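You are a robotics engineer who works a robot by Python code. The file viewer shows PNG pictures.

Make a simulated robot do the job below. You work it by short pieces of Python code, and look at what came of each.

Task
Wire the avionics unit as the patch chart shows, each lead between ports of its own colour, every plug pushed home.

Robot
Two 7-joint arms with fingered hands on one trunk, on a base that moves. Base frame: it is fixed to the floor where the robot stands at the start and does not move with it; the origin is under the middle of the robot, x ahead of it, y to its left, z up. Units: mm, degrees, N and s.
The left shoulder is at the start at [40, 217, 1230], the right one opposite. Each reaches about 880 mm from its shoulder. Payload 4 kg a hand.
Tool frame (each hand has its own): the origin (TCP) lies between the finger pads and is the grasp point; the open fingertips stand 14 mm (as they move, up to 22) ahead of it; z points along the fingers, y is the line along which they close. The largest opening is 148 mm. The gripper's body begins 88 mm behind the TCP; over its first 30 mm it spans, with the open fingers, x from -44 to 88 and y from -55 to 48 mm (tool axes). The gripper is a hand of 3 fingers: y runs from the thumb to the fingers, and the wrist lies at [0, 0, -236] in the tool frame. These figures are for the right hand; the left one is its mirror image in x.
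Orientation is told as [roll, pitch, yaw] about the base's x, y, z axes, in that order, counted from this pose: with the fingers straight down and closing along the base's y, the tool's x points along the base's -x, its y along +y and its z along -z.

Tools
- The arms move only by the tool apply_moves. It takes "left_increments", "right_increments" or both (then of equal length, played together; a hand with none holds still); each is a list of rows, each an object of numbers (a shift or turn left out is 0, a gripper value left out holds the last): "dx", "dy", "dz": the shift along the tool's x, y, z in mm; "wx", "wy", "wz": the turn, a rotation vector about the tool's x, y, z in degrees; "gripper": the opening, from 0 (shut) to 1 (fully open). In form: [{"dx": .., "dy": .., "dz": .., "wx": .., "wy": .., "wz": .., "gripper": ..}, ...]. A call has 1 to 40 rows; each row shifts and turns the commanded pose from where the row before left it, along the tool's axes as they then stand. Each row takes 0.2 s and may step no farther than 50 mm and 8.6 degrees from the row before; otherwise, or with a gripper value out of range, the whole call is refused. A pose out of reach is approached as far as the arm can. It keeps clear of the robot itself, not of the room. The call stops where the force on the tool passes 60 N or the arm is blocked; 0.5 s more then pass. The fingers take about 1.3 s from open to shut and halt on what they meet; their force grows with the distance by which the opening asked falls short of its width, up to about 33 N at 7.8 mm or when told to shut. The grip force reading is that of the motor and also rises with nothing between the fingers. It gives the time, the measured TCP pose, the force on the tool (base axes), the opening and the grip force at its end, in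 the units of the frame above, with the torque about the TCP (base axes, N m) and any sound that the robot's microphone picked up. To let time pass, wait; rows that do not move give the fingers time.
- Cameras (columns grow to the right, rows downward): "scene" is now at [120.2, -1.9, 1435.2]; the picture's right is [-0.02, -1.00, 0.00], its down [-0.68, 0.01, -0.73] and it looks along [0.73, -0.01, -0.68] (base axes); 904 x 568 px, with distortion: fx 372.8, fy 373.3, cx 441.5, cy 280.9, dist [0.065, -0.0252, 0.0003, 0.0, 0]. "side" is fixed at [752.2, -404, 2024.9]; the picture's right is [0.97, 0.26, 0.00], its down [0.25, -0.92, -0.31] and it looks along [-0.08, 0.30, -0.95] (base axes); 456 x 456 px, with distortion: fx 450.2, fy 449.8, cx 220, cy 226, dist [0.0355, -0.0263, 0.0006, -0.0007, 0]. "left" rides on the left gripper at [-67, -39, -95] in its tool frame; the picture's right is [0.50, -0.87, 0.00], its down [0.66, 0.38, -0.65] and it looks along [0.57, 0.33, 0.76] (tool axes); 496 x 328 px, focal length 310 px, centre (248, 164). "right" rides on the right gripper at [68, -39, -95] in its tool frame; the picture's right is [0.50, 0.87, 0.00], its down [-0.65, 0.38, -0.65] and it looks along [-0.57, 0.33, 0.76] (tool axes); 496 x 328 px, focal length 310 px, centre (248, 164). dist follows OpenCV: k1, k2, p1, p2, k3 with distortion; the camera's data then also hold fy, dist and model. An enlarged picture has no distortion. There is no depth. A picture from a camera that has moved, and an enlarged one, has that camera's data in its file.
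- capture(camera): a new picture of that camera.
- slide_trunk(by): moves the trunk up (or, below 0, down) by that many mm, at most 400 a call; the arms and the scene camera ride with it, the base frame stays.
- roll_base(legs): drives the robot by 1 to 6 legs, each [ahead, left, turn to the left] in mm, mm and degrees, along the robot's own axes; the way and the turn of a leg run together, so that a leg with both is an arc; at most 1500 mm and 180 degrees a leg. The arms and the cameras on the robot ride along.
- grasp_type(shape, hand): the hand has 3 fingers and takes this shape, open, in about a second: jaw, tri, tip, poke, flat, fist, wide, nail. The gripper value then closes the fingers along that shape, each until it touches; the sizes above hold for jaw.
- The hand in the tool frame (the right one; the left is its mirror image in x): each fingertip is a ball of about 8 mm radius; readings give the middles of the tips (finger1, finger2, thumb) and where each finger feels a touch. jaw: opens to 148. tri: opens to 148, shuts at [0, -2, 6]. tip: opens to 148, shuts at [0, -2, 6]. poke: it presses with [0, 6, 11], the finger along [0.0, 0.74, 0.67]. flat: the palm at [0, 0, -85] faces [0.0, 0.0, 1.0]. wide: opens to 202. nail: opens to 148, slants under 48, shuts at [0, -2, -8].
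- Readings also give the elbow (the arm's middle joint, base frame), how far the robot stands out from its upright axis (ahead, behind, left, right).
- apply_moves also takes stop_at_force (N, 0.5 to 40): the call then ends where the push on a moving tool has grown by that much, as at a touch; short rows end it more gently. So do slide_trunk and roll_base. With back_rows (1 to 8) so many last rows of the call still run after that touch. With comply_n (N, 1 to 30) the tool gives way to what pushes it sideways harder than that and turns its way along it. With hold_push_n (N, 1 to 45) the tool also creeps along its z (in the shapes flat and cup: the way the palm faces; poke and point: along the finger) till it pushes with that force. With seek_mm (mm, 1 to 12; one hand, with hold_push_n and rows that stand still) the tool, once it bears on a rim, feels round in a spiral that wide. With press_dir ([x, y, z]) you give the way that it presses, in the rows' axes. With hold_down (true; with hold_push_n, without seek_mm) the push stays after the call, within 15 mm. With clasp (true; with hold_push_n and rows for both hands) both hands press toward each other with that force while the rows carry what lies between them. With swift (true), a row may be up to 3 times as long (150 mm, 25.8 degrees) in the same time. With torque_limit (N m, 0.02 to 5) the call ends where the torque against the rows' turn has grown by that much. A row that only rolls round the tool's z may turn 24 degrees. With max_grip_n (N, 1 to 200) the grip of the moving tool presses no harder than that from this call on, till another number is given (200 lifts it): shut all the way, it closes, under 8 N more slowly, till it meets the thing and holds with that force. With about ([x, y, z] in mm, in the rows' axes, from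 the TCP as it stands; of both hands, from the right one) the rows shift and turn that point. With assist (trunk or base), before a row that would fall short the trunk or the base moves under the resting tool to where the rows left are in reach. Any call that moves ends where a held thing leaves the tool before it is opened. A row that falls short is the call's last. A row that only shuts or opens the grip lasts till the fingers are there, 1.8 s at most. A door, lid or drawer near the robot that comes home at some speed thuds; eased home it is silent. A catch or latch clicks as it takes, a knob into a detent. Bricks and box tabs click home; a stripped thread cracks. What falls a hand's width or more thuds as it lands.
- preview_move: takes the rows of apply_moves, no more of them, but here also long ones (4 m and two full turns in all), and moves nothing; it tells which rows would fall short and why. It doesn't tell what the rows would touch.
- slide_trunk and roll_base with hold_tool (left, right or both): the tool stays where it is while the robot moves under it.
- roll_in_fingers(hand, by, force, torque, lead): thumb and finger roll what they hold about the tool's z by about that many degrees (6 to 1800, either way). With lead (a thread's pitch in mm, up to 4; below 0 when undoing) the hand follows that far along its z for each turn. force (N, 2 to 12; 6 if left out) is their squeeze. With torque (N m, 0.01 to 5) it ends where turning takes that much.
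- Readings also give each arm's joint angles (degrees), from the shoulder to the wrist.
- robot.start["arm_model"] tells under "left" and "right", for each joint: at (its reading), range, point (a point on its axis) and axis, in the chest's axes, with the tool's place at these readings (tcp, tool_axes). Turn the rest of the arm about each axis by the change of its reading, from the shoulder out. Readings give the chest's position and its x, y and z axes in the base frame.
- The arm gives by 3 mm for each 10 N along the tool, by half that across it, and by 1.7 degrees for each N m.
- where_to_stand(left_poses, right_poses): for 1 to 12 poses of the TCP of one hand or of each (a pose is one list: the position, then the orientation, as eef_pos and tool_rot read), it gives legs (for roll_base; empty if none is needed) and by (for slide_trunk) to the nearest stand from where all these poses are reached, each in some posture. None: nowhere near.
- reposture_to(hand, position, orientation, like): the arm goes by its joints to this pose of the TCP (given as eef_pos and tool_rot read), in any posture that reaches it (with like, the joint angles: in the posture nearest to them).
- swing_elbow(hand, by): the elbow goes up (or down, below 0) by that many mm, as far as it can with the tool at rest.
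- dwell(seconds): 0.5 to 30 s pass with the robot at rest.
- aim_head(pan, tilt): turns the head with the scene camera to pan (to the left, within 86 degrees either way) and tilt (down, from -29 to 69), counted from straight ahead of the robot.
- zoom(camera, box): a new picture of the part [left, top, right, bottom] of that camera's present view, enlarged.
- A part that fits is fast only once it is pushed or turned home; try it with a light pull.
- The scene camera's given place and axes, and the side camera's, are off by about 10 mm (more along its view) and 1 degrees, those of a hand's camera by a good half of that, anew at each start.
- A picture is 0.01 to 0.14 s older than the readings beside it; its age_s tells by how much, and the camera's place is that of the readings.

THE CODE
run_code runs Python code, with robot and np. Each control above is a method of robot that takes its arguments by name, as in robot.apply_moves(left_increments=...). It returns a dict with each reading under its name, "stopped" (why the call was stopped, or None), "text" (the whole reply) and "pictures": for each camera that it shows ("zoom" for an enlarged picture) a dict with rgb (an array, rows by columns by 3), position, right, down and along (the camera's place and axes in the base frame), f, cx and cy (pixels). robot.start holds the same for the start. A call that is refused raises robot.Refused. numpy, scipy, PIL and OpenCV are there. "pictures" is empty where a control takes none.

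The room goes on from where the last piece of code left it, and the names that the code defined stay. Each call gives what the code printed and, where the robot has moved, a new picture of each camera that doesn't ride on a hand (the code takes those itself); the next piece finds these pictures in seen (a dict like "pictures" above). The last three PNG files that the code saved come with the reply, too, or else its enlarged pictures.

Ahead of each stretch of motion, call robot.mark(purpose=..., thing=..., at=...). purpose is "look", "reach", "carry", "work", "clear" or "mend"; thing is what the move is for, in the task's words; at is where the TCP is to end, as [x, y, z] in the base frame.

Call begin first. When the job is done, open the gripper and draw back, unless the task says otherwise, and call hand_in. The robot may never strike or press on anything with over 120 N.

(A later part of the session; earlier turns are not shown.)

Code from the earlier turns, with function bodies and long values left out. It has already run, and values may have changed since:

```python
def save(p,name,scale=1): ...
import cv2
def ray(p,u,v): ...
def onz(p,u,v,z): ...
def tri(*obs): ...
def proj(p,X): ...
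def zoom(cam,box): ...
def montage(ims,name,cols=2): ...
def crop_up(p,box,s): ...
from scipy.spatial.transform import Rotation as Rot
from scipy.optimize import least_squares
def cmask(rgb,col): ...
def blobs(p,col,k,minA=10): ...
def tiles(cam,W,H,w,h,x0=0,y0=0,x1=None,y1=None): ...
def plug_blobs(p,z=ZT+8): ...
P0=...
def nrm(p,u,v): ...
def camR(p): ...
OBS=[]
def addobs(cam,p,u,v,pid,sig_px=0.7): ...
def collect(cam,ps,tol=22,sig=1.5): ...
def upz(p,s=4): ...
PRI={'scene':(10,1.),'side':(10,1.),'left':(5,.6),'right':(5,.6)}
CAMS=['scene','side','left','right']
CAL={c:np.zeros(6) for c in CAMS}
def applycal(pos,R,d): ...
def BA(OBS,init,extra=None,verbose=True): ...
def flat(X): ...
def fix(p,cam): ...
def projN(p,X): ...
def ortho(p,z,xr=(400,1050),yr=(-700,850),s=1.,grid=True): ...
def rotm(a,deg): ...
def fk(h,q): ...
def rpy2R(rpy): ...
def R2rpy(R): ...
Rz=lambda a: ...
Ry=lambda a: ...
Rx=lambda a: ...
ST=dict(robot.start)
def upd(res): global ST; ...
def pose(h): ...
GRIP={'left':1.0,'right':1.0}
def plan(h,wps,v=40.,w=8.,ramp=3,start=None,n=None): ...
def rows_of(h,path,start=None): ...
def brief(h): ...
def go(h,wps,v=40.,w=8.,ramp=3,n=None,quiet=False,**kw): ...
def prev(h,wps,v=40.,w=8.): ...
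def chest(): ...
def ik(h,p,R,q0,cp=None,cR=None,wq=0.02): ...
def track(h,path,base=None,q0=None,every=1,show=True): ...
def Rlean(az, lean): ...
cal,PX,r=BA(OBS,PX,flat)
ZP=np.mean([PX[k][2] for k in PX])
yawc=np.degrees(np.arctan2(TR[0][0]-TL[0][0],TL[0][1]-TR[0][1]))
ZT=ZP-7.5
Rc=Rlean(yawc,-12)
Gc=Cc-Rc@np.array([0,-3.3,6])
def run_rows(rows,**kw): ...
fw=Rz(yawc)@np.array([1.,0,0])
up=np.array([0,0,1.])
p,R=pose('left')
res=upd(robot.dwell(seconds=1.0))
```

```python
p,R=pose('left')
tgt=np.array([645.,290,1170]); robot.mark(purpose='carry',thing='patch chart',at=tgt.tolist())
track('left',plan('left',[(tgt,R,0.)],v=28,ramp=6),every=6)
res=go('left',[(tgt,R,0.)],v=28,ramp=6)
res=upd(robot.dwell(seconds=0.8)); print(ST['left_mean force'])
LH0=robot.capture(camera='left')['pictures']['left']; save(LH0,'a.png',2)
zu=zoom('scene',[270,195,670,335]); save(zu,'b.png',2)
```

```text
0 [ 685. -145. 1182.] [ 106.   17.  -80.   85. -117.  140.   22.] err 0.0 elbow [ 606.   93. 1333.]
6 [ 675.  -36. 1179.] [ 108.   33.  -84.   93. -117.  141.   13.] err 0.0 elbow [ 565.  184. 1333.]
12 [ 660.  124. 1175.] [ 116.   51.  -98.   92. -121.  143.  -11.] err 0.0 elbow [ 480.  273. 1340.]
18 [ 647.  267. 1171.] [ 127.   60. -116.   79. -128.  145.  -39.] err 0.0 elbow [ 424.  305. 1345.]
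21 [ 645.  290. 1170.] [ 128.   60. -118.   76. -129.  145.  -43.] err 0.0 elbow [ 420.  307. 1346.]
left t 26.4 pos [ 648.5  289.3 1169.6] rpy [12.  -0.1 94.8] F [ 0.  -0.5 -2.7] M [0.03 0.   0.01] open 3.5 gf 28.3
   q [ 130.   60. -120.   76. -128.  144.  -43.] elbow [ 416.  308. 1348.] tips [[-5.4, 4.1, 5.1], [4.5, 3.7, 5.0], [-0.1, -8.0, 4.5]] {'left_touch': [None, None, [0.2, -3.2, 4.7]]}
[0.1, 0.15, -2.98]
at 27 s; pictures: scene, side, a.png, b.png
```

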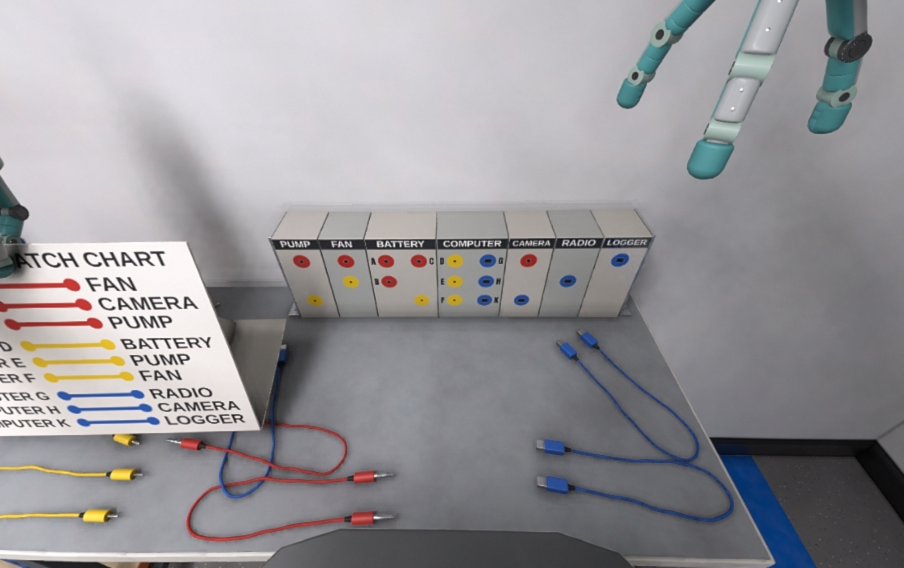

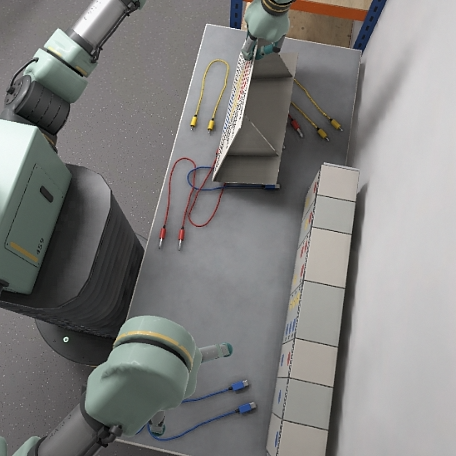

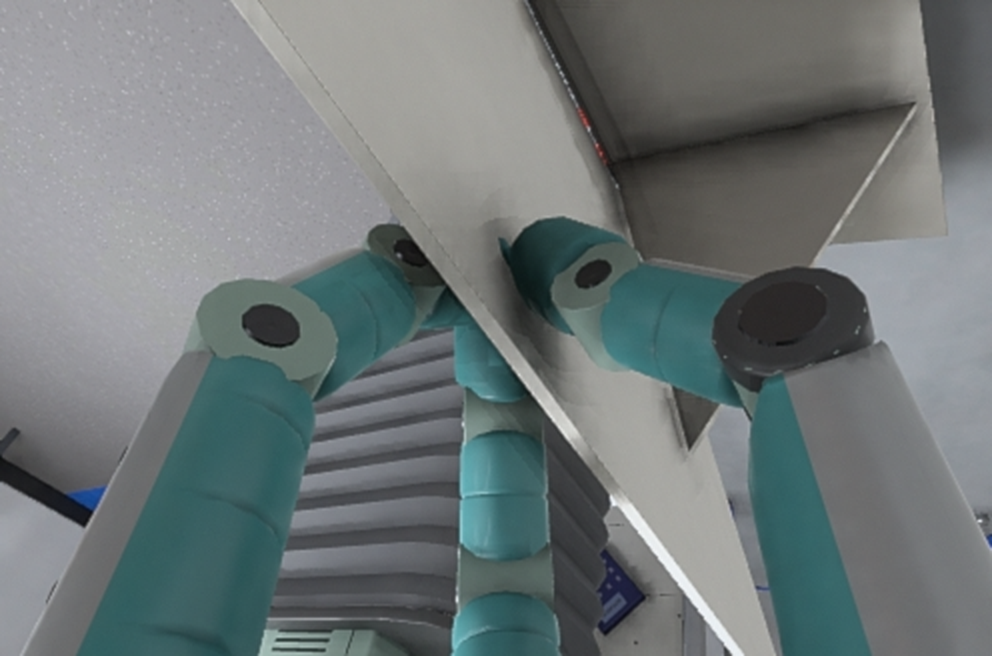

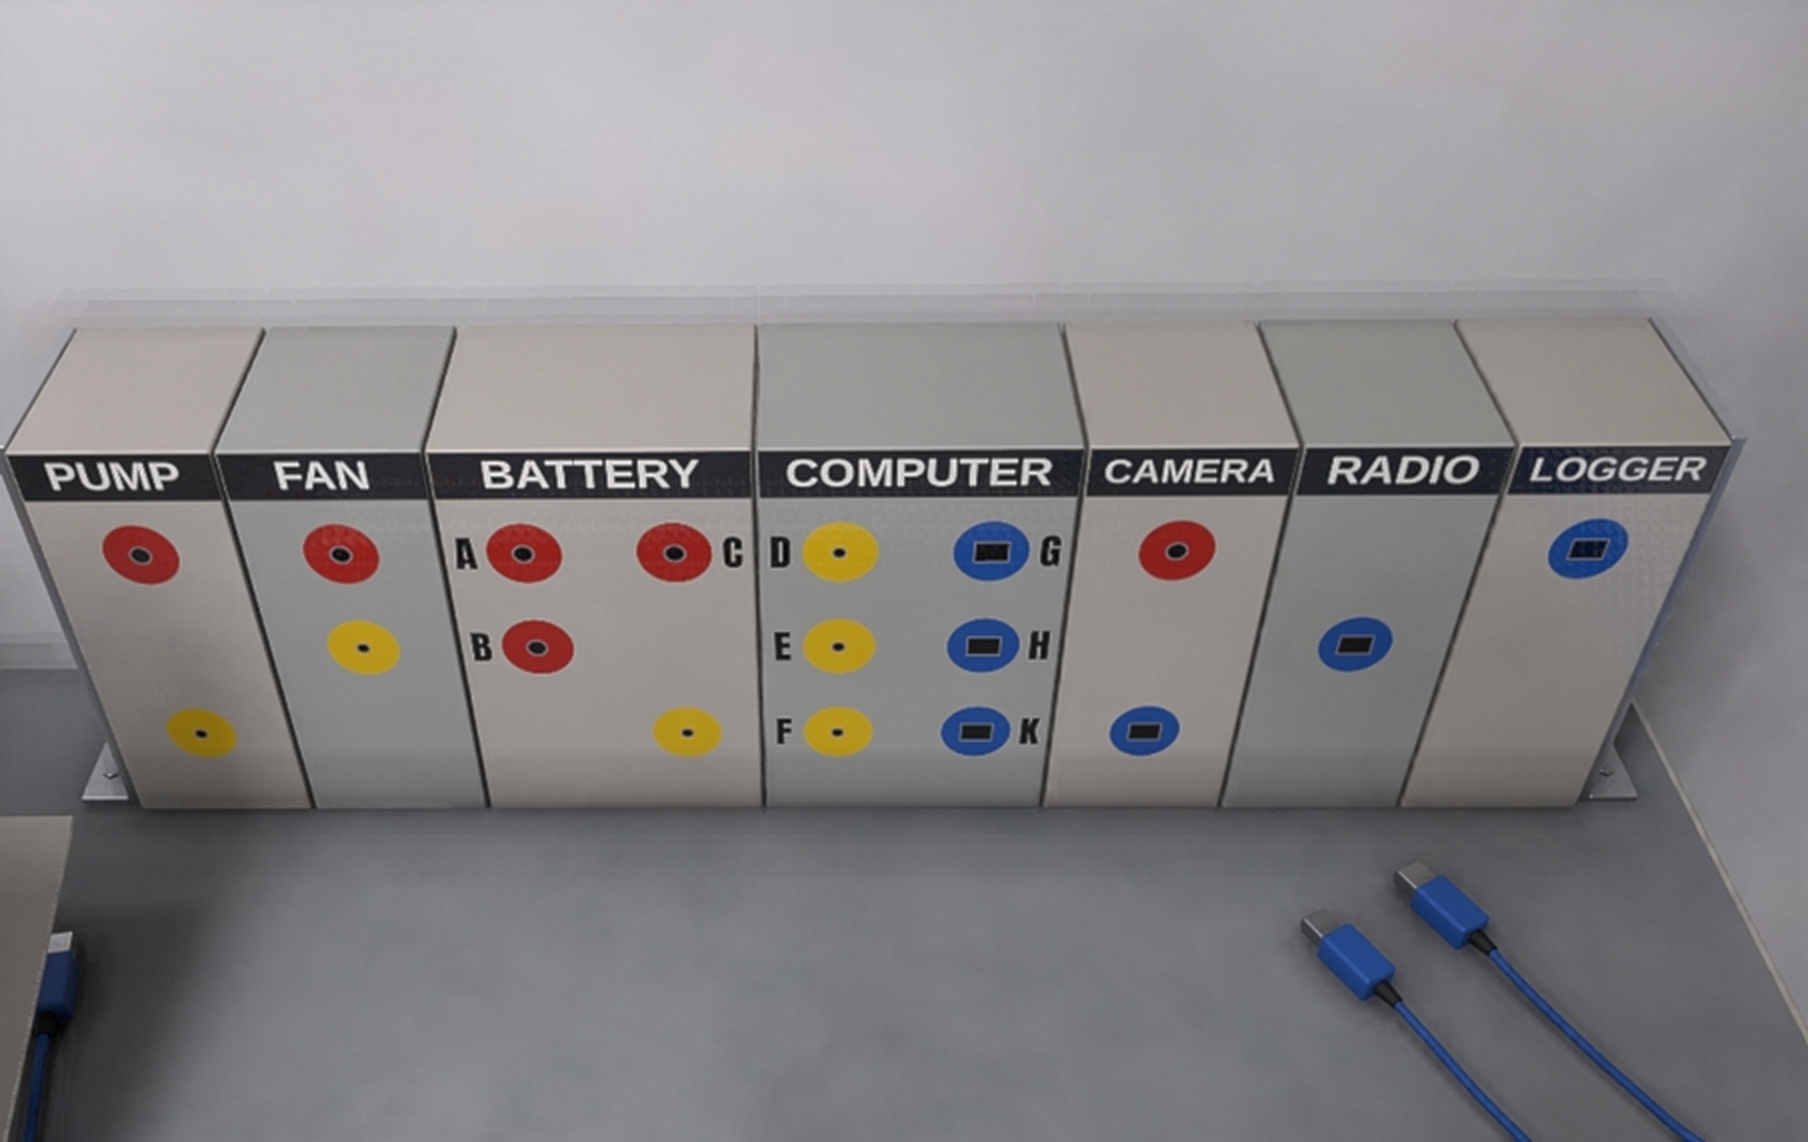

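```python
zuf=fix(zu,'scene')
PPIX={'PUMPr':(141,555),'FANr':(341,554),'A':(523,553),'C':(674,553),'D':(839,552),'G':(991,551),'CAMr':(1177,550),'LOG':(1588,548),
'FANy':(363,648),'B':(537,647),'E':(838,646),'H':(983,645),'RAD':(1355,644),'PUMPy':(201,734),'BATy':(687,732),'F':(837,731),'K':(975,731),'CAMb':(1144,730)}
PCOL={k:'r' for k in('PUMPr','FANr','A','B','C','CAMr')}; PCOL.update({k:'y' for k in('PUMPy','FANy','BATy','D','E','F')}); PCOL.update({k:'b' for k in('G','H','K','CAMb','RAD','LOG')})
YAWU=3.3; NU=Rz(YAWU)@np.array([1.,0,0]); F0=np.array([870.,80,1000])
def onplane(p,u,v,P,n):
    o,d=ray(p,u,v); return o+d*((P-o)@n)/(d@n)
PORT={k:onplane(zuf,u/2,v/2,F0,NU) for k,(u,v) in PPIX.items()}
for k in PORT: print(k,PORT[k].round(1))
def zoom_at(cam,X,half_mm,full=None):
    full=full or robot.capture(camera=cam)['pictures'][cam]
    pf=fix(full,cam); uv=projN(pf,np.array(X,float)); d=(np.array(X)-pf['position'])@pf['along']
    H,W=full['rgb'].shape[:2]; hh=max(half_mm*pf['f']/d,H/12.); hw=hh*W/H
    if hw*2>W: hw=W/2;hh=H/2
    u=np.clip(uv[0],hw,W-hw); v=np.clip(uv[1],hh,H-hh)
    return zoom(cam,[u-hw,v-hh,u+hw,v+hh])
def bil(img,uv):
    uv=np.asarray(uv,np.float32); sh=uv.shape[:-1]
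    out=cv2.remap(np.asarray(img,np.float32),uv[...,0].reshape(1,-1) if uv[...,0].size<32000 else uv[...,0],uv[...,1].reshape(1,-1) if uv[...,0].size<32000 else uv[...,1],cv2.INTER_LINEAR,borderValue=np.nan)
    return out.reshape(sh+out.shape[2:])
def cscore(rgb,col):
    a=np.asarray(rgb,np.float32)+4; R,G,B=a[...,0],a[...,1],a[...,2]; S=(R+G+B)
    if col=='r': return (R-(G+B)/2)/S*1.5*(1-np.clip((G-B)/S*6,0,1))
    if col=='y': return (np.minimum(R,G*1.2)-B)/S*1.5
    if col=='b': return (B-R)/S*1.5*(1-np.clip(((G-R)/(np.abs(B-R)+1)-0.6)*5,0,1))
def disc_center(p,cam,k,R0=16.5,search=6,minfrac=0.45):
    """fit the coloured disc's rim in the face plane; returns pixel of centre, radius, inlier share"""
    pf=fix(p,cam); ey=np.cross([0,0,1],NU); ez=np.array([0,0,1.]); C=PORT[k].copy()
    img=np.asarray(p['rgb'],np.float32); sc=cscore(img,PCOL[k])
    for it in range(2):
        th=np.linspace(0,2*np.pi,72,endpoint=False); rr=np.arange(R0-search,R0+search,0.1)
        X=C+rr[None,:,None]*(np.cos(th)[:,None,None]*ey+np.sin(th)[:,None,None]*ez)
        uv=projN(pf,X); s=bil(sc,uv); c=bil(img,uv); pts=[]
        for i in range(72):
            si=s[i]
            if np.isnan(si).any(): continue
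            a,b=np.median(si[:8]),np.median(si[-8:])
            if a<0.25 or abs(b)>0.13 or c[i,-8:].mean()<45: continue
            ci,co=np.median(c[i,:8],0),np.median(c[i,-8:],0); w=(c[i]-co)@(ci-co)/((ci-co)@(ci-co))
            j=np.where((w[:-1]>.5)&(w[1:]<=.5))[0]
            if len(j)!=1: continue
            r=rr[j[0]]+0.1*(w[j[0]]-.5)/(w[j[0]]-w[j[0]+1]); pts.append((r*np.cos(th[i]),r*np.sin(th[i])))
        if len(pts)<72*0.25: return None
        pts=np.array(pts)
        s=least_squares(lambda x:np.r_[np.hypot(pts[:,0]-x[0],pts[:,1]-x[1])-x[2],(x[2]-R0)*1.0],[0,0,R0],loss='cauchy',f_scale=.15)
        C=C+s.x[0]*ey+s.x[1]*ez; search=2.5
    fr=(np.abs(s.fun[:-1])<.4).sum()/72
    if fr<minfrac: return None
    return projN(pf,C),s.x[2],fr,C
full=robot.capture(camera='scene')['pictures']['scene']; S3=full
SZ={}
for k in PORT:
    z=zoom_at('scene',PORT[k],30,full); SZ[k]=z; o=disc_center(z,'scene',k)
    print(k,None if o is None else (round(o[1],2),round(o[2],2),o[3].round(1)))
montage([SZ['H'],SZ['B']],'a.png',1)
save(robot.capture(camera='right')['pictures']['right'],'b.png',2)
```

```text
PUMPr [ 869.9   81.3 1001.3]
FANr [ 874.5    1.3 1001.8]
A [ 878.7  -71.  1002.2]
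C [ 882.1 -130.6 1002.2]
D [ 885.9 -195.5 1002.6]
G [ 889.3 -254.9 1003.1]
CAMr [ 893.5 -327.2 1003.5]
LOG [ 902.6 -485.4 1004.4]
FANy [874.5   1.6 951.3]
B [878.7 -70.9 952. ]
E [ 885.9 -195.4  952.6]
H [ 889.3 -255.   953.3]
RAD [ 898.  -406.4  953.9]
PUMPy [869.9  81.9 900.3]
BATy [ 882.1 -130.5  902.1]
F [ 885.9 -195.4  902.9]
K [ 889.3 -254.7  903.1]
CAMb [ 893.5 -327.   903.9]
PUMPr (np.float64(14.97), np.float64(1.0), array([ 869.9,   81.4, 1001.5]))
FANr (np.float64(14.96), np.float64(1.0), array([ 874.5,    1.4, 1002. ]))
A (np.float64(14.97), np.float64(1.0), array([ 878.7,  -71.3, 1002.2]))
C (np.float64(14.93), np.float64(1.0), array([ 882.1, -130.5, 1002.6]))
D (np.float64(14.96), np.float64(1.0), array([ 885.9, -195.7, 1002.9]))
G (np.float64(14.92), np.float64(1.0), array([ 889.3, -254.8, 1003.1]))
CAMr (np.float64(14.85), np.float64(1.0), array([ 893.5, -327. , 1003.4]))
LOG (np.float64(14.83), np.float64(1.0), array([ 902.6, -485.3, 1004.2]))
FANy (np.float64(15.0), np.float64(1.0), array([874.5,   1.5, 951.8]))
B (np.float64(14.97), np.float64(1.0), array([878.7, -71.2, 952.2]))
E (np.float64(14.98), np.float64(1.0), array([ 885.9, -195.7,  952.9]))
H (np.float64(14.92), np.float64(1.0), array([ 889.3, -254.9,  953.1]))
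RAD (np.float64(14.85), np.float64(1.0), array([ 898. , -406.2,  954.1]))
PUMPy (np.float64(15.02), np.float64(1.0), array([869.9,  81.7, 901.2]))
BATy (np.float64(15.02), np.float64(1.0), array([ 882.1, -130.5,  902.5]))
F (np.float64(15.01), np.float64(1.0), array([ 885.9, -195.7,  902.9]))
K (np.float64(14.92), np.float64(1.0), array([ 889.3, -254.8,  903.2]))
CAMb (np.float64(14.87), np.float64(1.0), array([ 893.5, -327. ,  903.7]))
at 27 s; pictures: a.png, b.png
```

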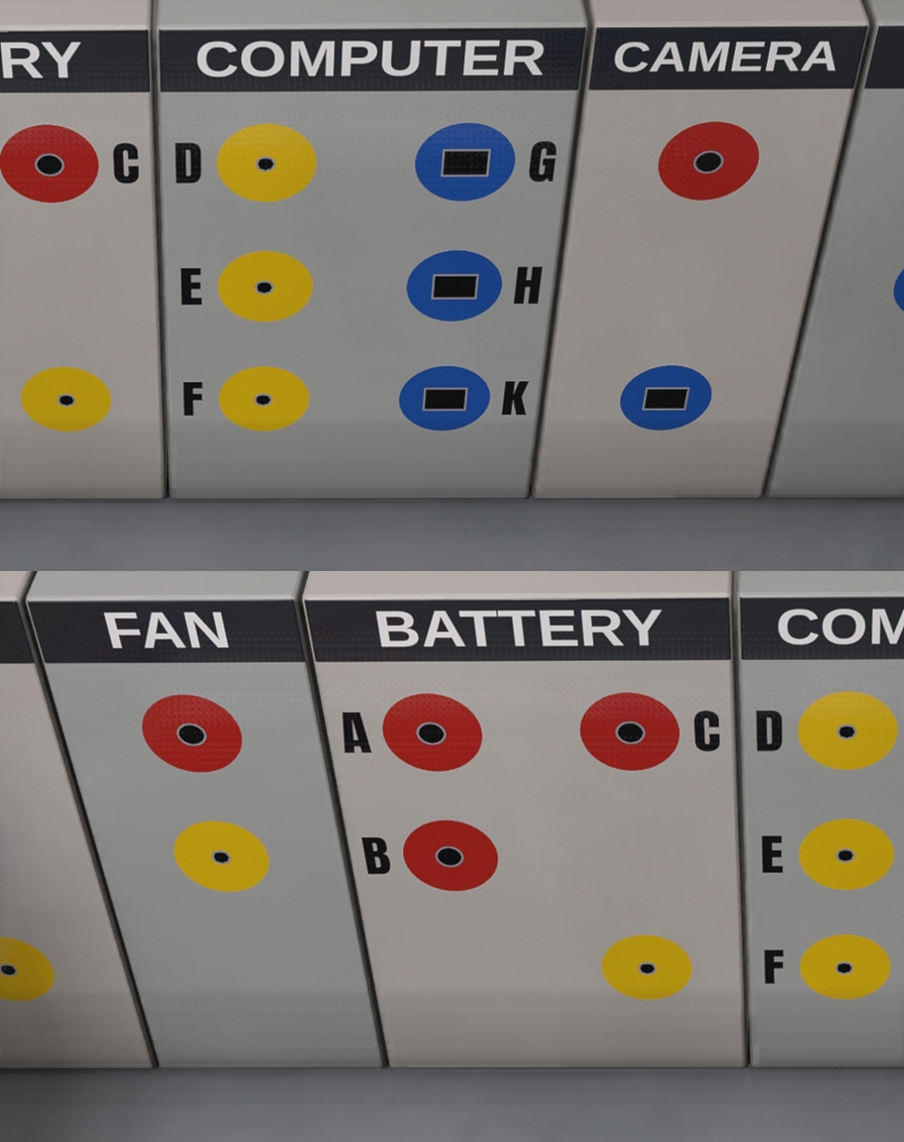

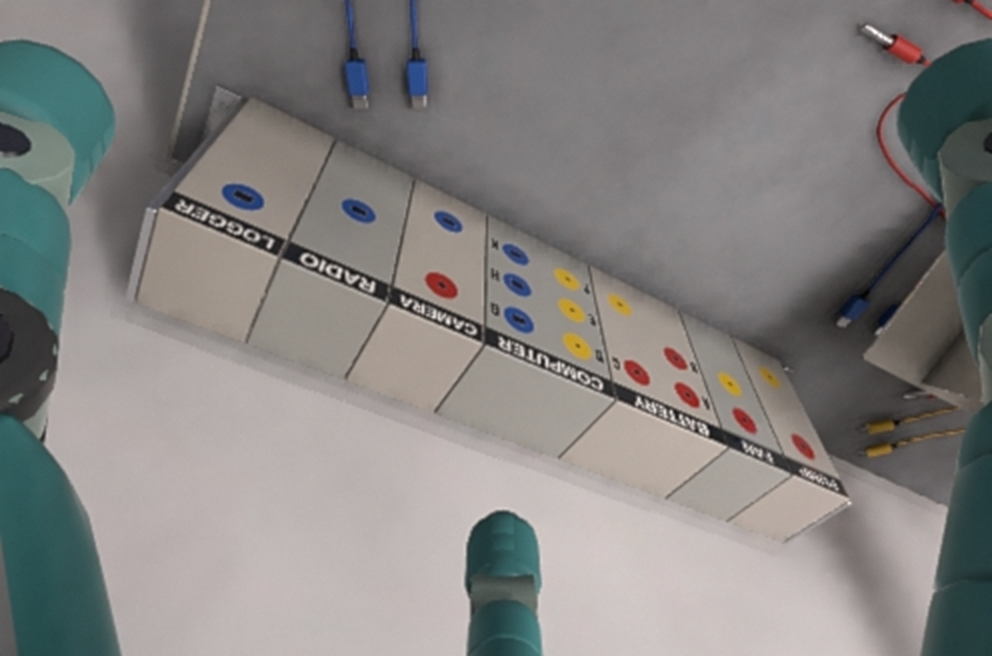

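```python
COLS=['PUMP','FAN','AB','C','DEF','GHK','CAM','RAD','LOG']
PRC={'PUMPr':(0,1),'PUMPy':(0,-1),'FANr':(1,1),'FANy':(1,0),'A':(2,1),'B':(2,0),'C':(3,1),'BATy':(3,-1),'D':(4,1),'E':(4,0),'F':(4,-1),'G':(5,1),'H':(5,0),'K':(5,-1),'CAMr':(6,1),'CAMb':(6,-1),'RAD':(7,0),'LOG':(8,1)}
U=np.r_[874.5,3.4,952.5,[81.6,1.4,-71.3,-130.7,-196,-255.2,-327.5,-406.9,-486.1],50.]
def ports_of(U):
    n=Rz(U[1])@np.array([1.,0,0]); e=np.cross([0,0,1],n)
    return {k:np.array([U[0],0,U[2]])+U[3+c]*e+np.array([0,0,U[12]*r]) for k,(c,r) in PRC.items()}
def port_obs(cam,keys=None,full=None,sig=0.6,half=22,minfrac=.45,verbose=True):
    full=full or robot.capture(camera=cam)['pictures'][cam]; pf=fix(full,cam); H,W=full['rgb'].shape[:2]; got=[]
    for k in keys or PORT:
        if (PORT[k]-pf['position'])@pf['along']<30: continue
        uv=projN(pf,PORT[k])
        if not(3<uv[0]<W-3 and 3<uv[1]<H-3): continue
        z=zoom_at(cam,PORT[k],half,full)
        o=disc_center(z,cam,k,R0=15,search=7,minfrac=minfrac)
        if o is None: continue
        d=np.linalg.norm(PORT[k]-pf['position'])
        OBS.append((cam,np.array(z['position'],float),camR(z),nrm(z,*o[0]),max(sig/z['f'],0.08/d)/o[2],k)); got.append((k,(o[3]-PORT[k]).round(1).tolist(),round(float(o[2]),2)))
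    if verbose: print(cam,got)
    return got
for k in PORT:
    o=disc_center(SZ[k],'scene',k,R0=15); addobs('scene',SZ[k],*o[0],k,0.5)
PORT=ports_of(U)
port_obs('right'); port_obs('side',sig=1.)
FIXED=set(P0)
from scipy.sparse import lil_matrix
TOUCH=[]  # extra scalar constraints: functions of (U,ZPv)
def BA2(verbose=True):
    global U,PORT,NU,YAWU,ZP,ZT,PX
    ids=sorted({o[5] for o in OBS if o[5] not in PRC}); ix={k:i for i,k in enumerate(ids)}; pk=list(PRC)
    gk={}; gi=[]
    for o in OBS:
        key=(o[0],)+tuple(np.round(o[1]/1.5).astype(int)) if o[0]!='side' else ('side',)
        gi.append(gk.setdefault(key,len(gk)))
    gi=np.array(gi); G=len(gk); gs=np.array([[.02,.02,.02,.005,.005,.005] if k[0]=='side' else [.3,.3,.3,.08,.08,.08] for k in gk])
    ci=np.array([CAMS.index(o[0]) for o in OBS]); pos=np.array([o[1] for o in OBS]); Rs=np.array([o[2] for o in OBS]); xy=np.array([o[3] for o in OBS]); sg=np.array([o[4] for o in OBS])
    pi=np.array([pk.index(o[5]) if o[5] in PRC else 18+ix[o[5]] for o in OBS])
    x0=np.concatenate([np.concatenate([CAL[c] for c in CAMS]),U,[ZP]]+[PX[k] for k in ids]+[np.zeros(6*G)]); n1=38+3*len(ids)
    fl=np.array([k in FIXED for k in ids])
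    def f(x,full=True):
        D=x[:24].reshape(4,6); Uv=x[24:37]; Xp=x[38:n1].reshape(-1,3); E=x[n1:].reshape(G,6)
        pp=ports_of(Uv); X=np.vstack([[pp[k] for k in pk],Xp])
        Dt=D[ci]+E[gi]; dR=Rot.from_rotvec(np.radians(Dt[:,3:])).as_matrix()
        v=np.einsum('nji,nj->ni',Rs,X[pi]-pos)-Dt[:,:3]; v=np.einsum('nji,nj->ni',dR,v)
        r=((v[:,:2]/v[:,2:])-xy)/sg[:,None]
        if not full: return r
        pr=np.concatenate([np.r_[D[i,:3]/PRI[c][0],D[i,3:]/PRI[c][1]] for i,c in enumerate(CAMS)])
        r=r.ravel(); r=np.sign(r)*np.sqrt(8*(np.sqrt(1+r*r/4)-1))
        return np.concatenate([r,pr,(Xp[fl,2]-x[37])/.5,(E/gs).ravel(),[(Uv[12]-50)/.03],[t(Uv,x[37]) for t in TOUCH]])
    s=least_squares(f,x0,method='lm'); r=f(s.x,False); x=s.x
    cov=np.linalg.inv(s.jac.T@s.jac); sd=np.sqrt(np.diag(cov))
    for i,c in enumerate(CAMS):
        CAL[c]=x[6*i:6*i+6]
        if verbose and (ci==i).any(): print(c,CAL[c].round(2),'sd',sd[6*i:6*i+6].round(2),'rms',np.sqrt((r[ci==i]**2).mean()).round(2),(ci==i).sum())
    U=x[24:37]; PORT=ports_of(U); YAWU=U[1]; NU=Rz(YAWU)@np.array([1.,0,0]); ZP=x[37]; ZT=ZP-7.5
    for k in ids: PX[k]=x[38+3*ix[k]:41+3*ix[k]]
    if verbose: print('U',U.round(2),'sd',sd[24:28].round(2),'ZP',ZP.round(2),sd[37].round(2),'colgaps',np.diff(U[3:12]).round(2))
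    return x[n1:].reshape(G,6),r
E,r=BA2(); print(E.round(2))
zb2=zoom_at('scene',PX['B2b'],25); zb3=zoom_at('side',PX['B3a'],25); zb4=zoom_at('right',PX['B3a'],25)
save(zb2,'a.png');save(zb3,'b.png',2);save(zb4,'c.png',2)
```

```text
right [('PUMPr', [-0.1, 1.4, -2.0], 1.0), ('PUMPy', [-0.0, 0.6, -1.7], 1.0), ('FANr', [-0.1, 1.0, -1.5], 1.0), ('FANy', [-0.0, 0.7, -1.2], 1.0), ('A', [-0.0, 0.6, -0.9], 1.0), ('B', [-0.0, 0.3, -0.7], 1.0), ('C', [-0.0, 0.3, -0.5], 1.0), ('BATy', [0.0, -0.3, 0.2], 1.0), ('D', [0.0, -0.0, -0.0], 1.0), ('E', [0.0, -0.2, 0.4], 1.0), ('F', [0.0, -0.5, 0.8], 1.0), ('G', [0.0, -0.3, 0.4], 1.0), ('H', [0.0, -0.5, 0.8], 1.0), ('K', [0.0, -0.7, 1.3], 1.0), ('CAMr', [0.0, -0.6, 1.0], 1.0), ('CAMb', [0.1, -1.0, 2.0], 1.0), ('RAD', [0.1, -1.1, 2.1], 1.0), ('LOG', [0.1, -1.2, 2.1], 1.0)]
side [('PUMPr', [0.0, -0.3, -0.7], 0.78), ('PUMPy', [0.0, -0.8, -0.2], 0.58), ('FANr', [0.0, -0.7, 1.1], 0.76), ('FANy', [0.0, -0.8, 1.2], 0.68), ('A', [0.1, -1.6, 4.2], 0.64), ('C', [0.1, -1.8, 5.7], 0.61), ('BATy', [0.1, -2.0, 6.9], 0.49), ('D', [0.1, -1.8, 7.0], 0.9), ('E', [0.1, -1.7, 6.9], 0.6), ('F', [0.1, -1.8, 7.7], 0.51)]
scene [ 3.38  3.6   5.84  0.14 -1.46 -0.02] sd [1.74 3.02 2.3  0.11 0.11 0.11] rms 0.52 64
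side [ 3.2   2.18  8.36  0.49  0.17 -0.65] sd [3.96 3.81 3.61 0.17 0.19 0.15] rms 0.29 27
left [-1.34  2.31 -3.9   0.1  -0.38 -0.06] sd [3.55 3.48 3.22 0.36 0.34 0.24] rms 0.21 7
right [-3.36 -1.19  1.29  0.66  0.08  0.12] sd [1.87 2.71 2.7  0.1  0.12 0.13] rms 0.14 27
U [ 873.5     3.7   951.77   81.31    1.42  -71.22 -130.62 -196.01 -255.42 -328.08 -407.97 -487.85   50.  ] sd [1.98 0.15 3.28 2.49] ZP 859.71 3.47 colgaps [-79.88 -72.64 -59.4  -65.39 -59.41 -72.66 -79.89 -79.88]
[[ 0.    0.    0.    0.    0.   -0.  ]
 [-0.01  0.    0.03 -0.01 -0.03  0.02]
 [ 0.01 -0.02  0.02  0.02 -0.   -0.  ]
 [ 0.01  0.02  0.05 -0.    0.02 -0.03]
 [ 0.02 -0.04 -0.08  0.   -0.01  0.01]
 [-0.    0.01 -0.01  0.   -0.01 -0.  ]
 [-0.02  0.03  0.01  0.01  0.02 -0.  ]
 [-0.02  0.02 -0.02 -0.01  0.    0.  ]]
at 27 s; pictures: a.png, b.png, c.png
```

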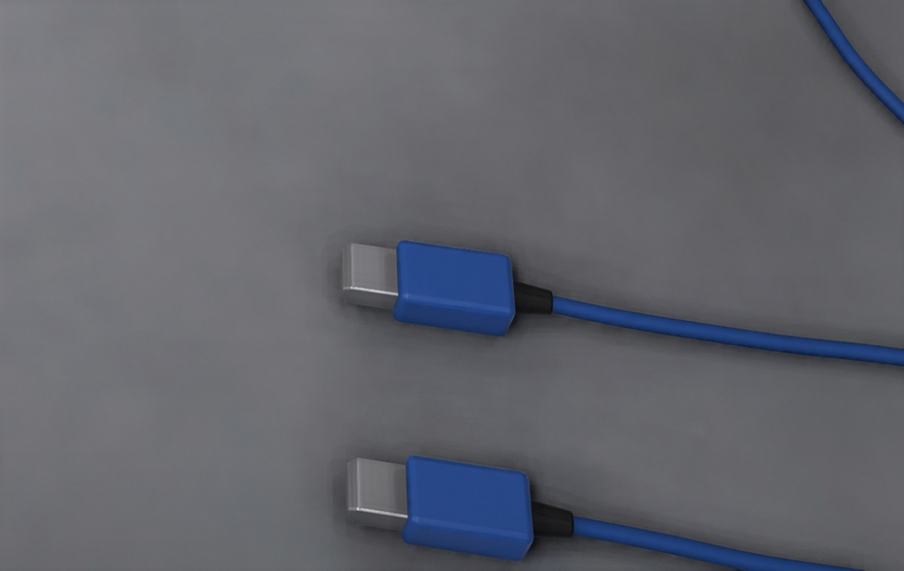

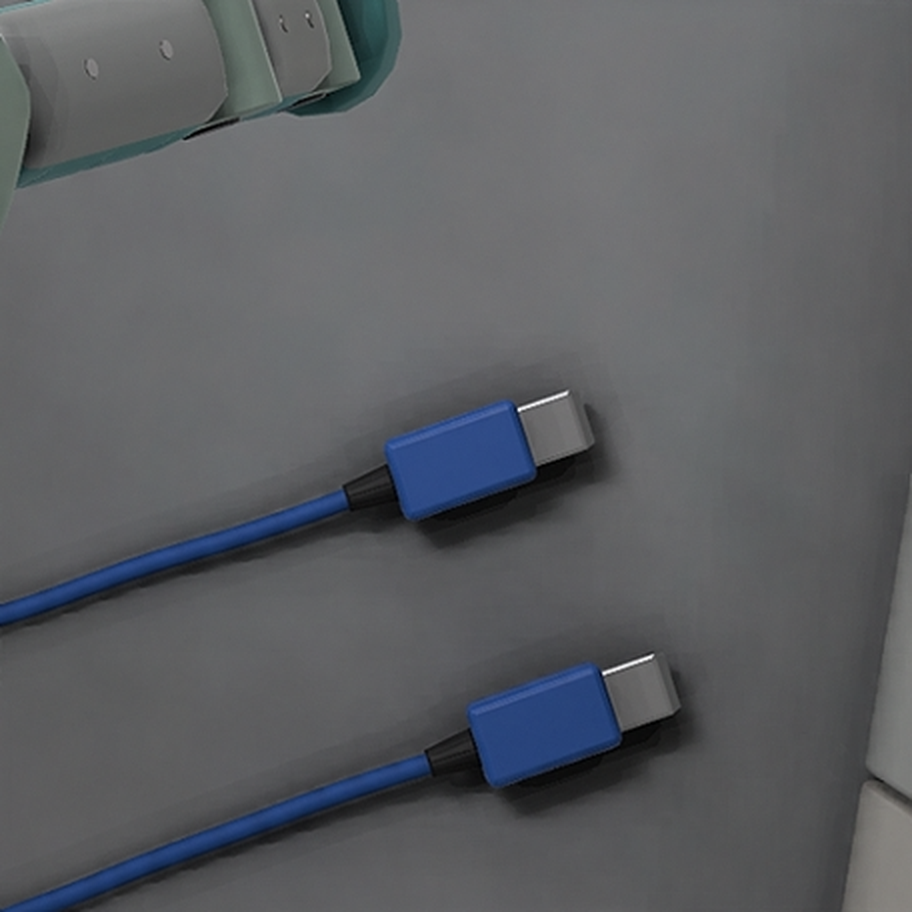

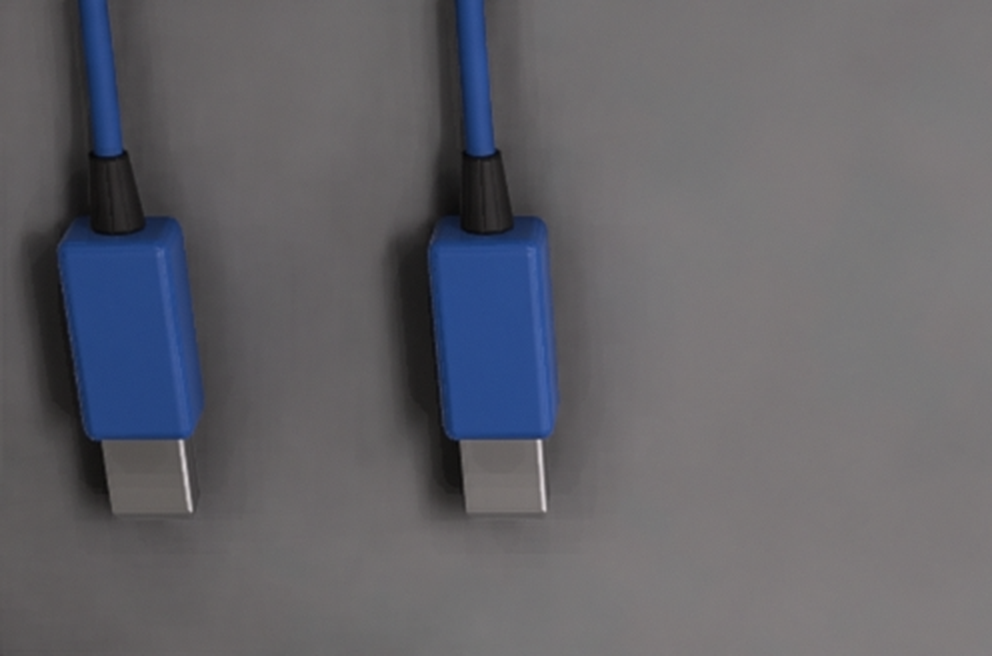

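```python
def cam_in_tool(h):
    s=-1 if h=='left' else 1
    p=robot.start['pictures'][h]; R=rpy2R(robot.start[h+'_tool_rot']); t=np.array(robot.start[h+'_eef_pos'])
    pf=fix(p,h); return dict(position=R.T@(pf['position']-t),right=R.T@pf['right'],down=R.T@pf['down'],along=R.T@pf['along'],f=p['f'],cx=p['cx'],cy=p['cy'])
cl=cam_in_tool('left'); print(cl)
def hub(cam,u,v,az,w):
    e=np.array([np.cos(np.radians(az)),np.sin(np.radians(az)),0]); n=np.array([-e[1],e[0],0]); n*=np.sign(n@cam['position'])
    X=onplane(cam,u/2,v/2,n*w,n); return round(X@e,1),round(X[2],1)
print('r=39 finger',hub(cl,235,173,150,8),hub(cl,67,280,150,9),'thumb',hub(cl,751,208,-90,8),hub(cl,985,272,-90,10))
print('r=9 finger',hub(cl,403,251,150,8),hub(cl,268,325,150,9),'thumb',hub(cl,603,264,-90,8),hub(cl,792,311,-90,10))
print('r=82 finger',hub(cl,38,105,150,8),hub(cl,0,277,150,9))
for uv in [(370,200),(310,140),(245,140),(365,235),(310,255)]: print('outline r=39',hub(cl,*uv,150,0))

from scipy.spatial import ConvexHull
def rbox(x0,x1,W,H,r,n=4):
    pts=[]; a=np.linspace(0,np.pi/2,n)
    d=np.array([[np.sin(t)*np.cos(p),np.sin(t)*np.sin(p),np.cos(t)] for t in a for p in a])
    for sx in(0,1):
        for sy in(-1,1):
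            for sz in(-1,1):
                c=np.array([x1-r if sx else x0+r,sy*(W/2-r),sz*(H/2-r)]); pts.append(c+r*d*[1 if sx else -1,sy,sz])
    return np.vstack(pts)
def lathe(prof,n=40):
    a=np.linspace(0,2*np.pi,n,endpoint=False)
    return np.vstack([np.c_[np.full(n,x),r*np.cos(a),r*np.sin(a)] for x,r in prof])
# plug frame: x to the tip, origin at the middle of the body's front face
DIM={'b':dict(L=28.,W=18.,H=14.,r=1.5,PL=13.,PW=13.,PH=8.),'r':dict(L=28.,W=14.,r=1.,PL=29.,PW=6.35),'y':dict(L=28.,W=14.,r=1.,PL=14.,PW=3.5)}
def model(col,D=None):
    D=D or DIM[col]; L=D['L']
    if col=='b':
        body=rbox(-L,0,D['W'],D['H'],D['r']); c=1.0
        pin=np.array([[x,sy*(D['PW']/2-k),sz*(D['PH']/2-k)] for x,k in((0,0),(D['PL']-1.5,0),(D['PL'],c)) for sy in(-1,1) for sz in(-1,1)])
    else:
        R=D['W']/2;r=D['r']; body=lathe([(-L,R-r),(-L+.3*r,R-.3*r),(-L+r,R),(-r,R),(-.3*r,R-.3*r),(0,R-r)])
        pr=D['PW']/2; pin=lathe([(0,pr),(D['PL']-pr*.6,pr),(D['PL'],pr*.5)],24)
    return body,pin,lathe([(-L,4.),(-L-10,2.8)],16),lathe([(-L-10,2.2),(-L-16,2.6)],8)
def fingermask(rgb):
    a=np.asarray(rgb,np.float32)+3; R,G,B=a[...,0],a[...,1],a[...,2]
    return (G/R>1.22)&(G/B>0.85)
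def sil(pf,V,step):
    uv=projN(pf,V); h=ConvexHull(uv).vertices; a,b=h,np.roll(h,-1); ln=np.linalg.norm(uv[b]-uv[a],axis=1); c=np.r_[0,np.cumsum(ln)]
    s=np.arange(step/2,c[-1],step); i=np.searchsorted(c,s)-1; t=(s-c[i])/ln[i]; d=(uv[b]-uv[a])[i]/ln[i,None]
    return a[i],b[i],t,np.c_[d[:,1],-d[:,0]],uv[h]
def inpoly(poly,P,mg):
    d=np.roll(poly,-1,0)-poly; d/=np.linalg.norm(d,axis=1)[:,None]+1e-9; n=np.c_[d[:,1],-d[:,0]]
    return (np.einsum('pkj,kj->pk',P[:,None]-poly[None],n)<mg).all(1)
def edges(pf,col,t,R,srch,D=None,usepin=False):
    parts=[t+V@R.T for V in model(col,D)]; pxmm=pf['f']/((t-pf['position'])@pf['along'])
    img=np.asarray(pf['rgb'],np.float32)
    if 'sc' not in pf: pf['sc']=cscore(img,col); pf['fm']=fingermask(cv2.GaussianBlur(img,(0,0),1)).astype(np.float32); pf['g']=cv2.GaussianBlur(img,(0,0),0.9)
    step=max(1.5,.5*pxmm); S=[sil(pf,V,step) for V in parts]; cx=(R.T@(pf['position']-t))[0]; out=[]
    for pi_ in ([0,1] if usepin else [0]):
        a,b,tt,n,_=S[pi_]; uv=projN(pf,parts[pi_]); P=uv[a]*(1-tt[:,None])+uv[b]*tt[:,None]
        ok=np.ones(len(P),bool)
        if pi_==0:
            ok&=~inpoly(S[2][4],P,.8*pxmm)&~inpoly(S[3][4],P,1.2*pxmm)
            if cx>0: ok&=~inpoly(S[1][4],P,.8*pxmm)
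        else: ok&=~inpoly(S[0][4],P,1.0*pxmm)
        w=max(srch*pxmm,2.5) if pi_==0 else max(.5*pxmm,2.)
        m=max(2.,.35*pxmm); s=np.arange(-w-m,w+m+.01,.25); k=int(m/.25); Q=P[:,None]+s[None,:,None]*n[:,None]
        sc=bil(pf['sc'],Q); fm=bil(pf['fm'],Q); c=bil(img if pi_==0 else pf['g'],Q)
        for i in np.where(ok)[0]:
            if np.isnan(sc[i]).any(): continue
            if pi_==0:
                ins=sc[i]>0.28; j=np.where(ins[:-1]&~ins[1:])[0]; j=j[(j>=k)&(j<len(s)-k-1)]
                if len(j)==0: continue
                j=j[np.argmin(np.abs(s[j]))]
                if not ins[j-k:j].all() or ins[j+2:j+k+1].any(): continue
                ci,co=c[i,j-k],c[i,j+k]; dd=ci-co
                if dd@dd<200: continue
                ww=(c[i,j-k:j+k+1]-co)@dd/(dd@dd); e=s[j-k]+.25*(np.clip(ww,0,1).sum()-.5)
                fing=fm[i,j:j+k+1].max()>.5 or co.mean()<22
                out.append((pi_,a[i],b[i],tt[i],n[i],P[i]+e*n[i],fing))
            else:
                if fm[i].max()>.5: continue
                g=np.linalg.norm(c[i,4:]-c[i,:-4],axis=1); ss=s[2:-2]; g=g*(np.abs(ss)<=w); j=np.argmax(g*np.exp(-.5*(ss/(w*.8))**2))
                while 0<j<len(g)-1 and max(g[j-1],g[j+1])>g[j]: j=j-1 if g[j-1]>g[j+1] else j+1
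                if g[j]<5 or abs(ss[j])>w-.3: continue
                out.append((pi_,a[i],b[i],tt[i],n[i],P[i]+ss[j]*n[i],False))
    return out,pxmm
def fitplug(views,col,t,R,mode='table',srchs=(3,2,1,.6,.5),dims=(),usepin=False,prior=None,wts=None,verbose=True):
    """views: calibrated pictures. mode 'table': x,y,z,yaw ; 'free': 6 dof."""
    t=np.array(t,float); D=dict(DIM[col]); t0,R0=t.copy(),R.copy(); x=np.zeros(6+len(dims)); 
    sp=prior if prior is not None else ([20,20,3,.01,.01,30] if mode=='table' else [5,5,5,(10 if col=='b' else .01),15,15])
    sp=np.r_[sp,[3]*len(dims)]; cen=np.array([-D['L']/2,0,0])
    def un(x):
        Rn=R0@Rot.from_rotvec(np.radians(x[3:6])).as_matrix(); Dn=dict(DIM[col])
        for i,k in enumerate(dims): Dn[k]+=x[6+i]
        return t0+R0@(x[:3]+cen)-Rn@cen,Rn,Dn
    for v in views: v.pop('sc',None)
    for it,sr in enumerate(srchs):
        t,R,D=un(x); Es=[edges(v,col,t,R,sr,D,usepin and it>=2) for v in views]
        A=[[np.array([e[j] for e in E]) for j in range(7)] if E else None for E,_ in Es]
        def f(x):
            t,R,D=un(x); M=model(col,D); nb=len(M[0]); V=t+np.vstack(M[:2])@R.T; rs=[]
            for vi,(v,a,(E,pm)) in enumerate(zip(views,A,Es)):
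                if a is None: continue
                uv=projN(v,V); o=a[0]*nb; P=uv[a[1]+o]*(1-a[3][:,None])+uv[a[2]+o]*a[3][:,None]
                r=((P-a[5])*a[4]).sum(1); sg=max(.6,.08*pm)*(2+3*(sr>1.5)); r=r/sg
                wf=np.where(a[6],np.where(r>0,0.02,.6),1.)*np.where(a[0]==1,.6,1)*(wts[vi] if wts else 1)
                rs.append(wf*np.sign(r)*np.sqrt(np.log1p(r*r*2)/2))
            return np.concatenate(rs+[x/sp])
        s=least_squares(f,x,method='lm',x_scale=np.minimum(sp,1)) if sum(len(E) for E,_ in Es)>8 else None
        if s is None: print('no edges'); return t,R,D,None
        x=s.x
    t,R,D=un(x); sd=np.sqrt(np.diag(np.linalg.inv(s.jac.T@s.jac)))
    if verbose: print('fit t',t.round(2),'az/el/roll',aer(R).round(2),'n',[(len(E),sum(1 for e in E if e[6])) for E,_ in Es],'rms',np.sqrt((s.fun**2).mean()).round(2),'sd',sd[:6].round(2),{k:round(D[k],2) for k in dims})
    return t,R,D,Es
def aer(R):
    a=Rot.from_matrix(R).as_euler('ZYX',degrees=True); return np.array([a[0],-a[1],a[2]])
def overlay(v,col,t,R,D=None,E=None,s=2,crop=32,extra=()):
    im=cv2.resize(np.asarray(v['rgb']),None,fx=s,fy=s,interpolation=cv2.INTER_CUBIC).copy(); T=lambda uv:np.round(((uv+.5)*s-.5)*8).astype(np.int32)
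    for V in model(col,D)[:3]:
        uv=projN(v,t+V@R.T); cv2.polylines(im,[T(uv[ConvexHull(uv).vertices])],True,(0,255,0),1,cv2.LINE_AA,3)
    for e in (E or []): cv2.circle(im,tuple(int(a) for a in T(e[5])),8,(255,128,0) if e[6] else (255,0,255),-1,cv2.LINE_AA,3)
    for X in extra: cv2.polylines(im,[T(projN(v,X))],True,(255,255,0),1,cv2.LINE_AA,3)
    if crop:
        c=(projN(v,t-R[:,0]*6)*s).astype(int); h=int(crop*s*v['f']/((t-v['position'])@v['along']))
        im=im[max(0,c[1]-h):c[1]+h,max(0,c[0]-h):c[0]+h]
        if im.size==0: return np.zeros((600,600,3),np.uint8)
        k=600/max(im.shape[:2]); im=cv2.resize(im,None,fx=k,fy=k,interpolation=cv2.INTER_AREA if k<1 else cv2.INTER_CUBIC)
    return im
vs=[fix(zoom_at('scene',PX['B3a'],25),'scene'),fix(zb3,'side'),fix(zb4,'right')]
Ri=Rz(33); t,R,D,Es=fitplug(vs,'b',PX['B3a']+Ri[:,0]*14,Ri,dims=('L','W','H','r'))
montage([overlay(v,'b',t,R,D,E[0],s=3) for v,E in zip(vs,Es)],'a.png',3)
```

```text
{'position': array([-69.553, -36.864, -99.702]), 'right': array([ 0.505, -0.863,  0.007]), 'down': array([ 0.659,  0.38 , -0.65 ]), 'along': array([0.558, 0.332, 0.76 ]), 'f': 310.5, 'cx': 248.0, 'cy': 164.0}
r=39 finger (np.float64(55.5), np.float64(-11.3)) (np.float64(62.8), np.float64(-45.5)) thumb (np.float64(46.1), np.float64(-14.0)) (np.float64(62.2), np.float64(-44.9))
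r=9 finger (np.float64(27.1), np.float64(-11.6)) (np.float64(42.1), np.float64(-40.8)) thumb (np.float64(21.5), np.float64(-11.4)) (np.float64(43.7), np.float64(-40.1))
r=82 finger (np.float64(80.6), np.float64(-16.3)) (np.float64(67.7), np.float64(-48.4))
outline r=39 (np.float64(34.0), np.float64(12.3))
outline r=39 (np.float64(49.3), np.float64(23.7))
outline r=39 (np.float64(59.3), np.float64(12.4))
outline r=39 (np.float64(32.8), np.float64(-0.0))
outline r=39 (np.float64(40.5), np.float64(-12.4))
fit t [ 821.49 -403.65  858.32] az/el/roll [33.43 -0.   -0.  ] n [(169, 0), (121, 42), (169, 13)] rms 0.17 sd [0.07 0.03 0.08 0.01 0.01 0.18] {'L': np.float64(27.78), 'W': np.float64(15.74), 'H': np.float64(13.78), 'r': np.float64(1.88)}
at 27 s; pictures: a.png
```

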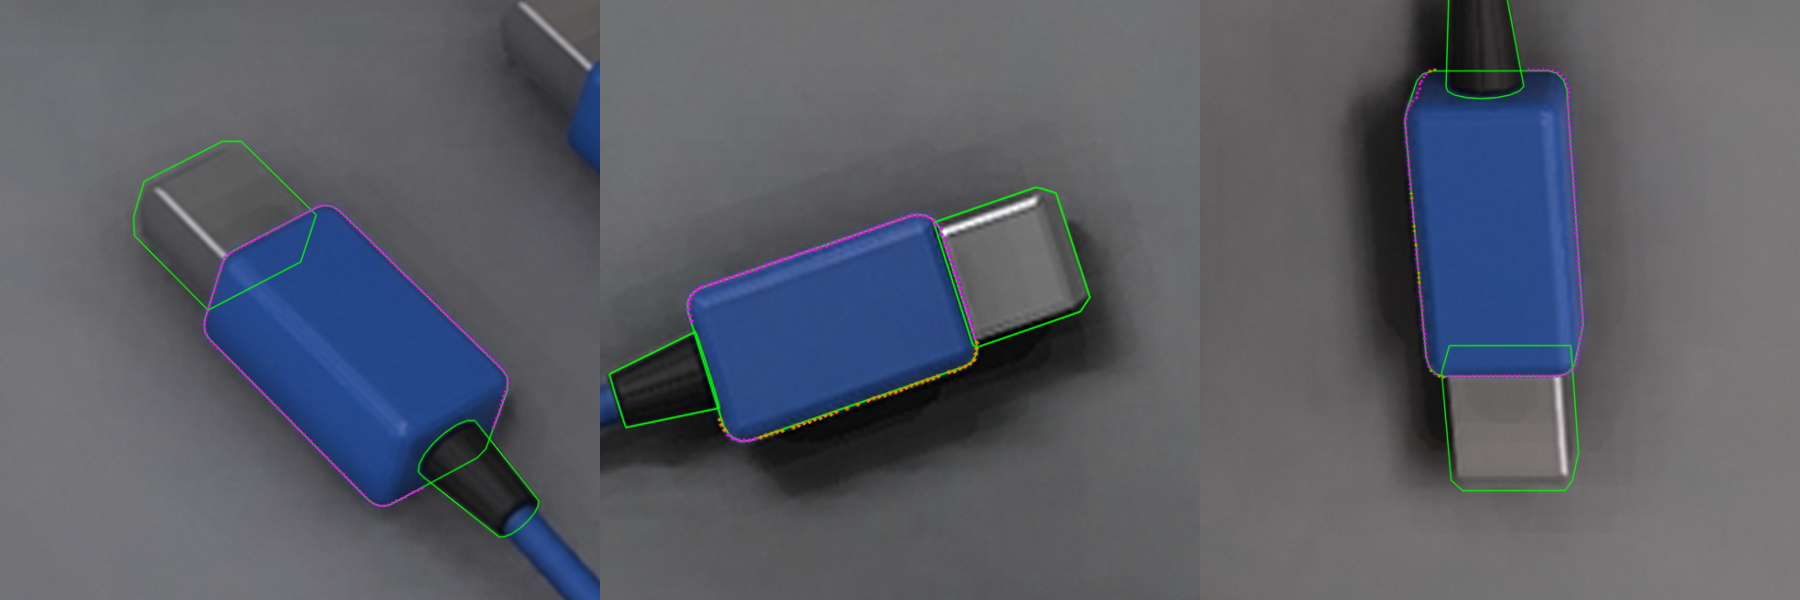

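```python
DIM['b'].update(L=28.,W=16.,H=14.,r=2.,PL=13.,PW=12.2,PH=8.)
PLUG={}
def table_fit(k,az,cams=('scene','side'),c=None,show=None,**kw):
    col=k[0].lower(); c=np.array(PX[k] if c is None else c,float); Ri=Rz(az)
    vs=[fix(zoom_at(cam,c,25),cam) for cam in cams]
    t,R,D,Es=fitplug(vs,col,c+Ri[:,0]*DIM[col]['L']/2,Ri,**kw); PLUG[k]=(t,R)
    return [overlay(v,col,t,R,D,E[0],s=2) for v,E in zip(vs,Es)] if Es else []
ims=table_fit('B3a',33.4,('scene','side','right'))
ims=table_fit('R3b',-84,dims=('L','W'))+table_fit('Y1b',-88,dims=('L','W'))
montage(ims,'a.png',2)
def grasp_pose(t,R,theta=55,d=22.,h=8.3,rc=18.5):
    az=aer(R)[0]; Rt=Rlean(az,theta); x=Rz(az)[:,0]
    Pc=np.array([t[0],t[1],ZT+h])-d*x
    return Pc-Rt@np.array([0,rc/2,6]),Rt
g_of=lambda r:(r-8)/74.
ZT=852.3
Gp,Gr=grasp_pose(*PLUG['B3a']); print(Gp,R2rpy(Gr))
x=Rz(33.4)[:,0]
pre=Gp-25*x+45*up
wps=[(pre+[-60,-10,150],Rlean(0,35),0.5),(pre,Gr,g_of(27))]
track('right',plan('right',wps+[(Gp,Gr,None)]),every=3); prev('right',wps)
```

```text
fit t [ 821.61 -403.68  858.23] az/el/roll [33.27 -0.   -0.  ] n [(171, 0), (119, 38), (170, 10)] rms 0.32 sd [0.05 0.04 0.09 0.01 0.01 0.21] {}
fit t [568.63 -96.18 858.46] az/el/roll [-80.95  -0.    -0.  ] n [(129, 0), (93, 17)] rms 0.25 sd [0.14 0.05 0.14 0.01 0.01 0.19] {'L': np.float64(27.26), 'W': np.float64(13.62)}
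fit t [551.94 246.52 858.41] az/el/roll [-87.56  -0.     0.  ] n [(158, 2), (92, 12)] rms 0.27 sd [0.16 0.05 0.16 0.01 0.01 0.16] {'L': np.float64(28.64), 'W': np.float64(13.8)}
[ 803.545 -415.535  871.619] [-55.     -0.    123.273]
0 [ 689. -410. 1313.] [ 133.   36.  -98.   87. -111.  142.   88.] err 0.0 elbow [ 532. -613. 1440.]
3 [ 690. -421. 1278.] [ 133.   37. -100.   96. -113.  137.   76.] err 0.0 elbow [ 533. -619. 1434.]
6 [ 696. -431. 1224.] [ 129.   41. -100.  111. -118.  127.   69.] err 0.0 elbow [ 537. -638. 1411.]
9 [ 706. -437. 1155.] [ 122.   47. -102.  127. -128.  114.   65.] err 0.0 elbow [ 538. -668. 1369.]
12 [ 723. -439. 1067.] [ 110.   56. -108.  138. -147.   94.   61.] err 0.0 elbow [ 526. -709. 1299.]
15 [ 748. -437.  994.] [  89.   67. -105.  135. -164.   63.   54.] err 0.0 elbow [ 480. -750. 1217.]
18 [ 791. -425.  899.] [  48.   63.  -74.  115. -164.   36.   38.] err 0.0 elbow [ 457. -739. 1106.]
20 [ 804. -416.  872.] [  43.   59.  -71.  110. -164.   34.   35.] err 0.0 elbow [ 463. -723. 1079.]
20 rows: every row is in reach
right fingertips at the last pose, as now bent (base frame): [[804.0, -501.0, 880.0], [727.0, -382.0, 880.0], [824.0, -402.0, 981.0]]
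at 27 s; pictures: scene, side, a.png
```

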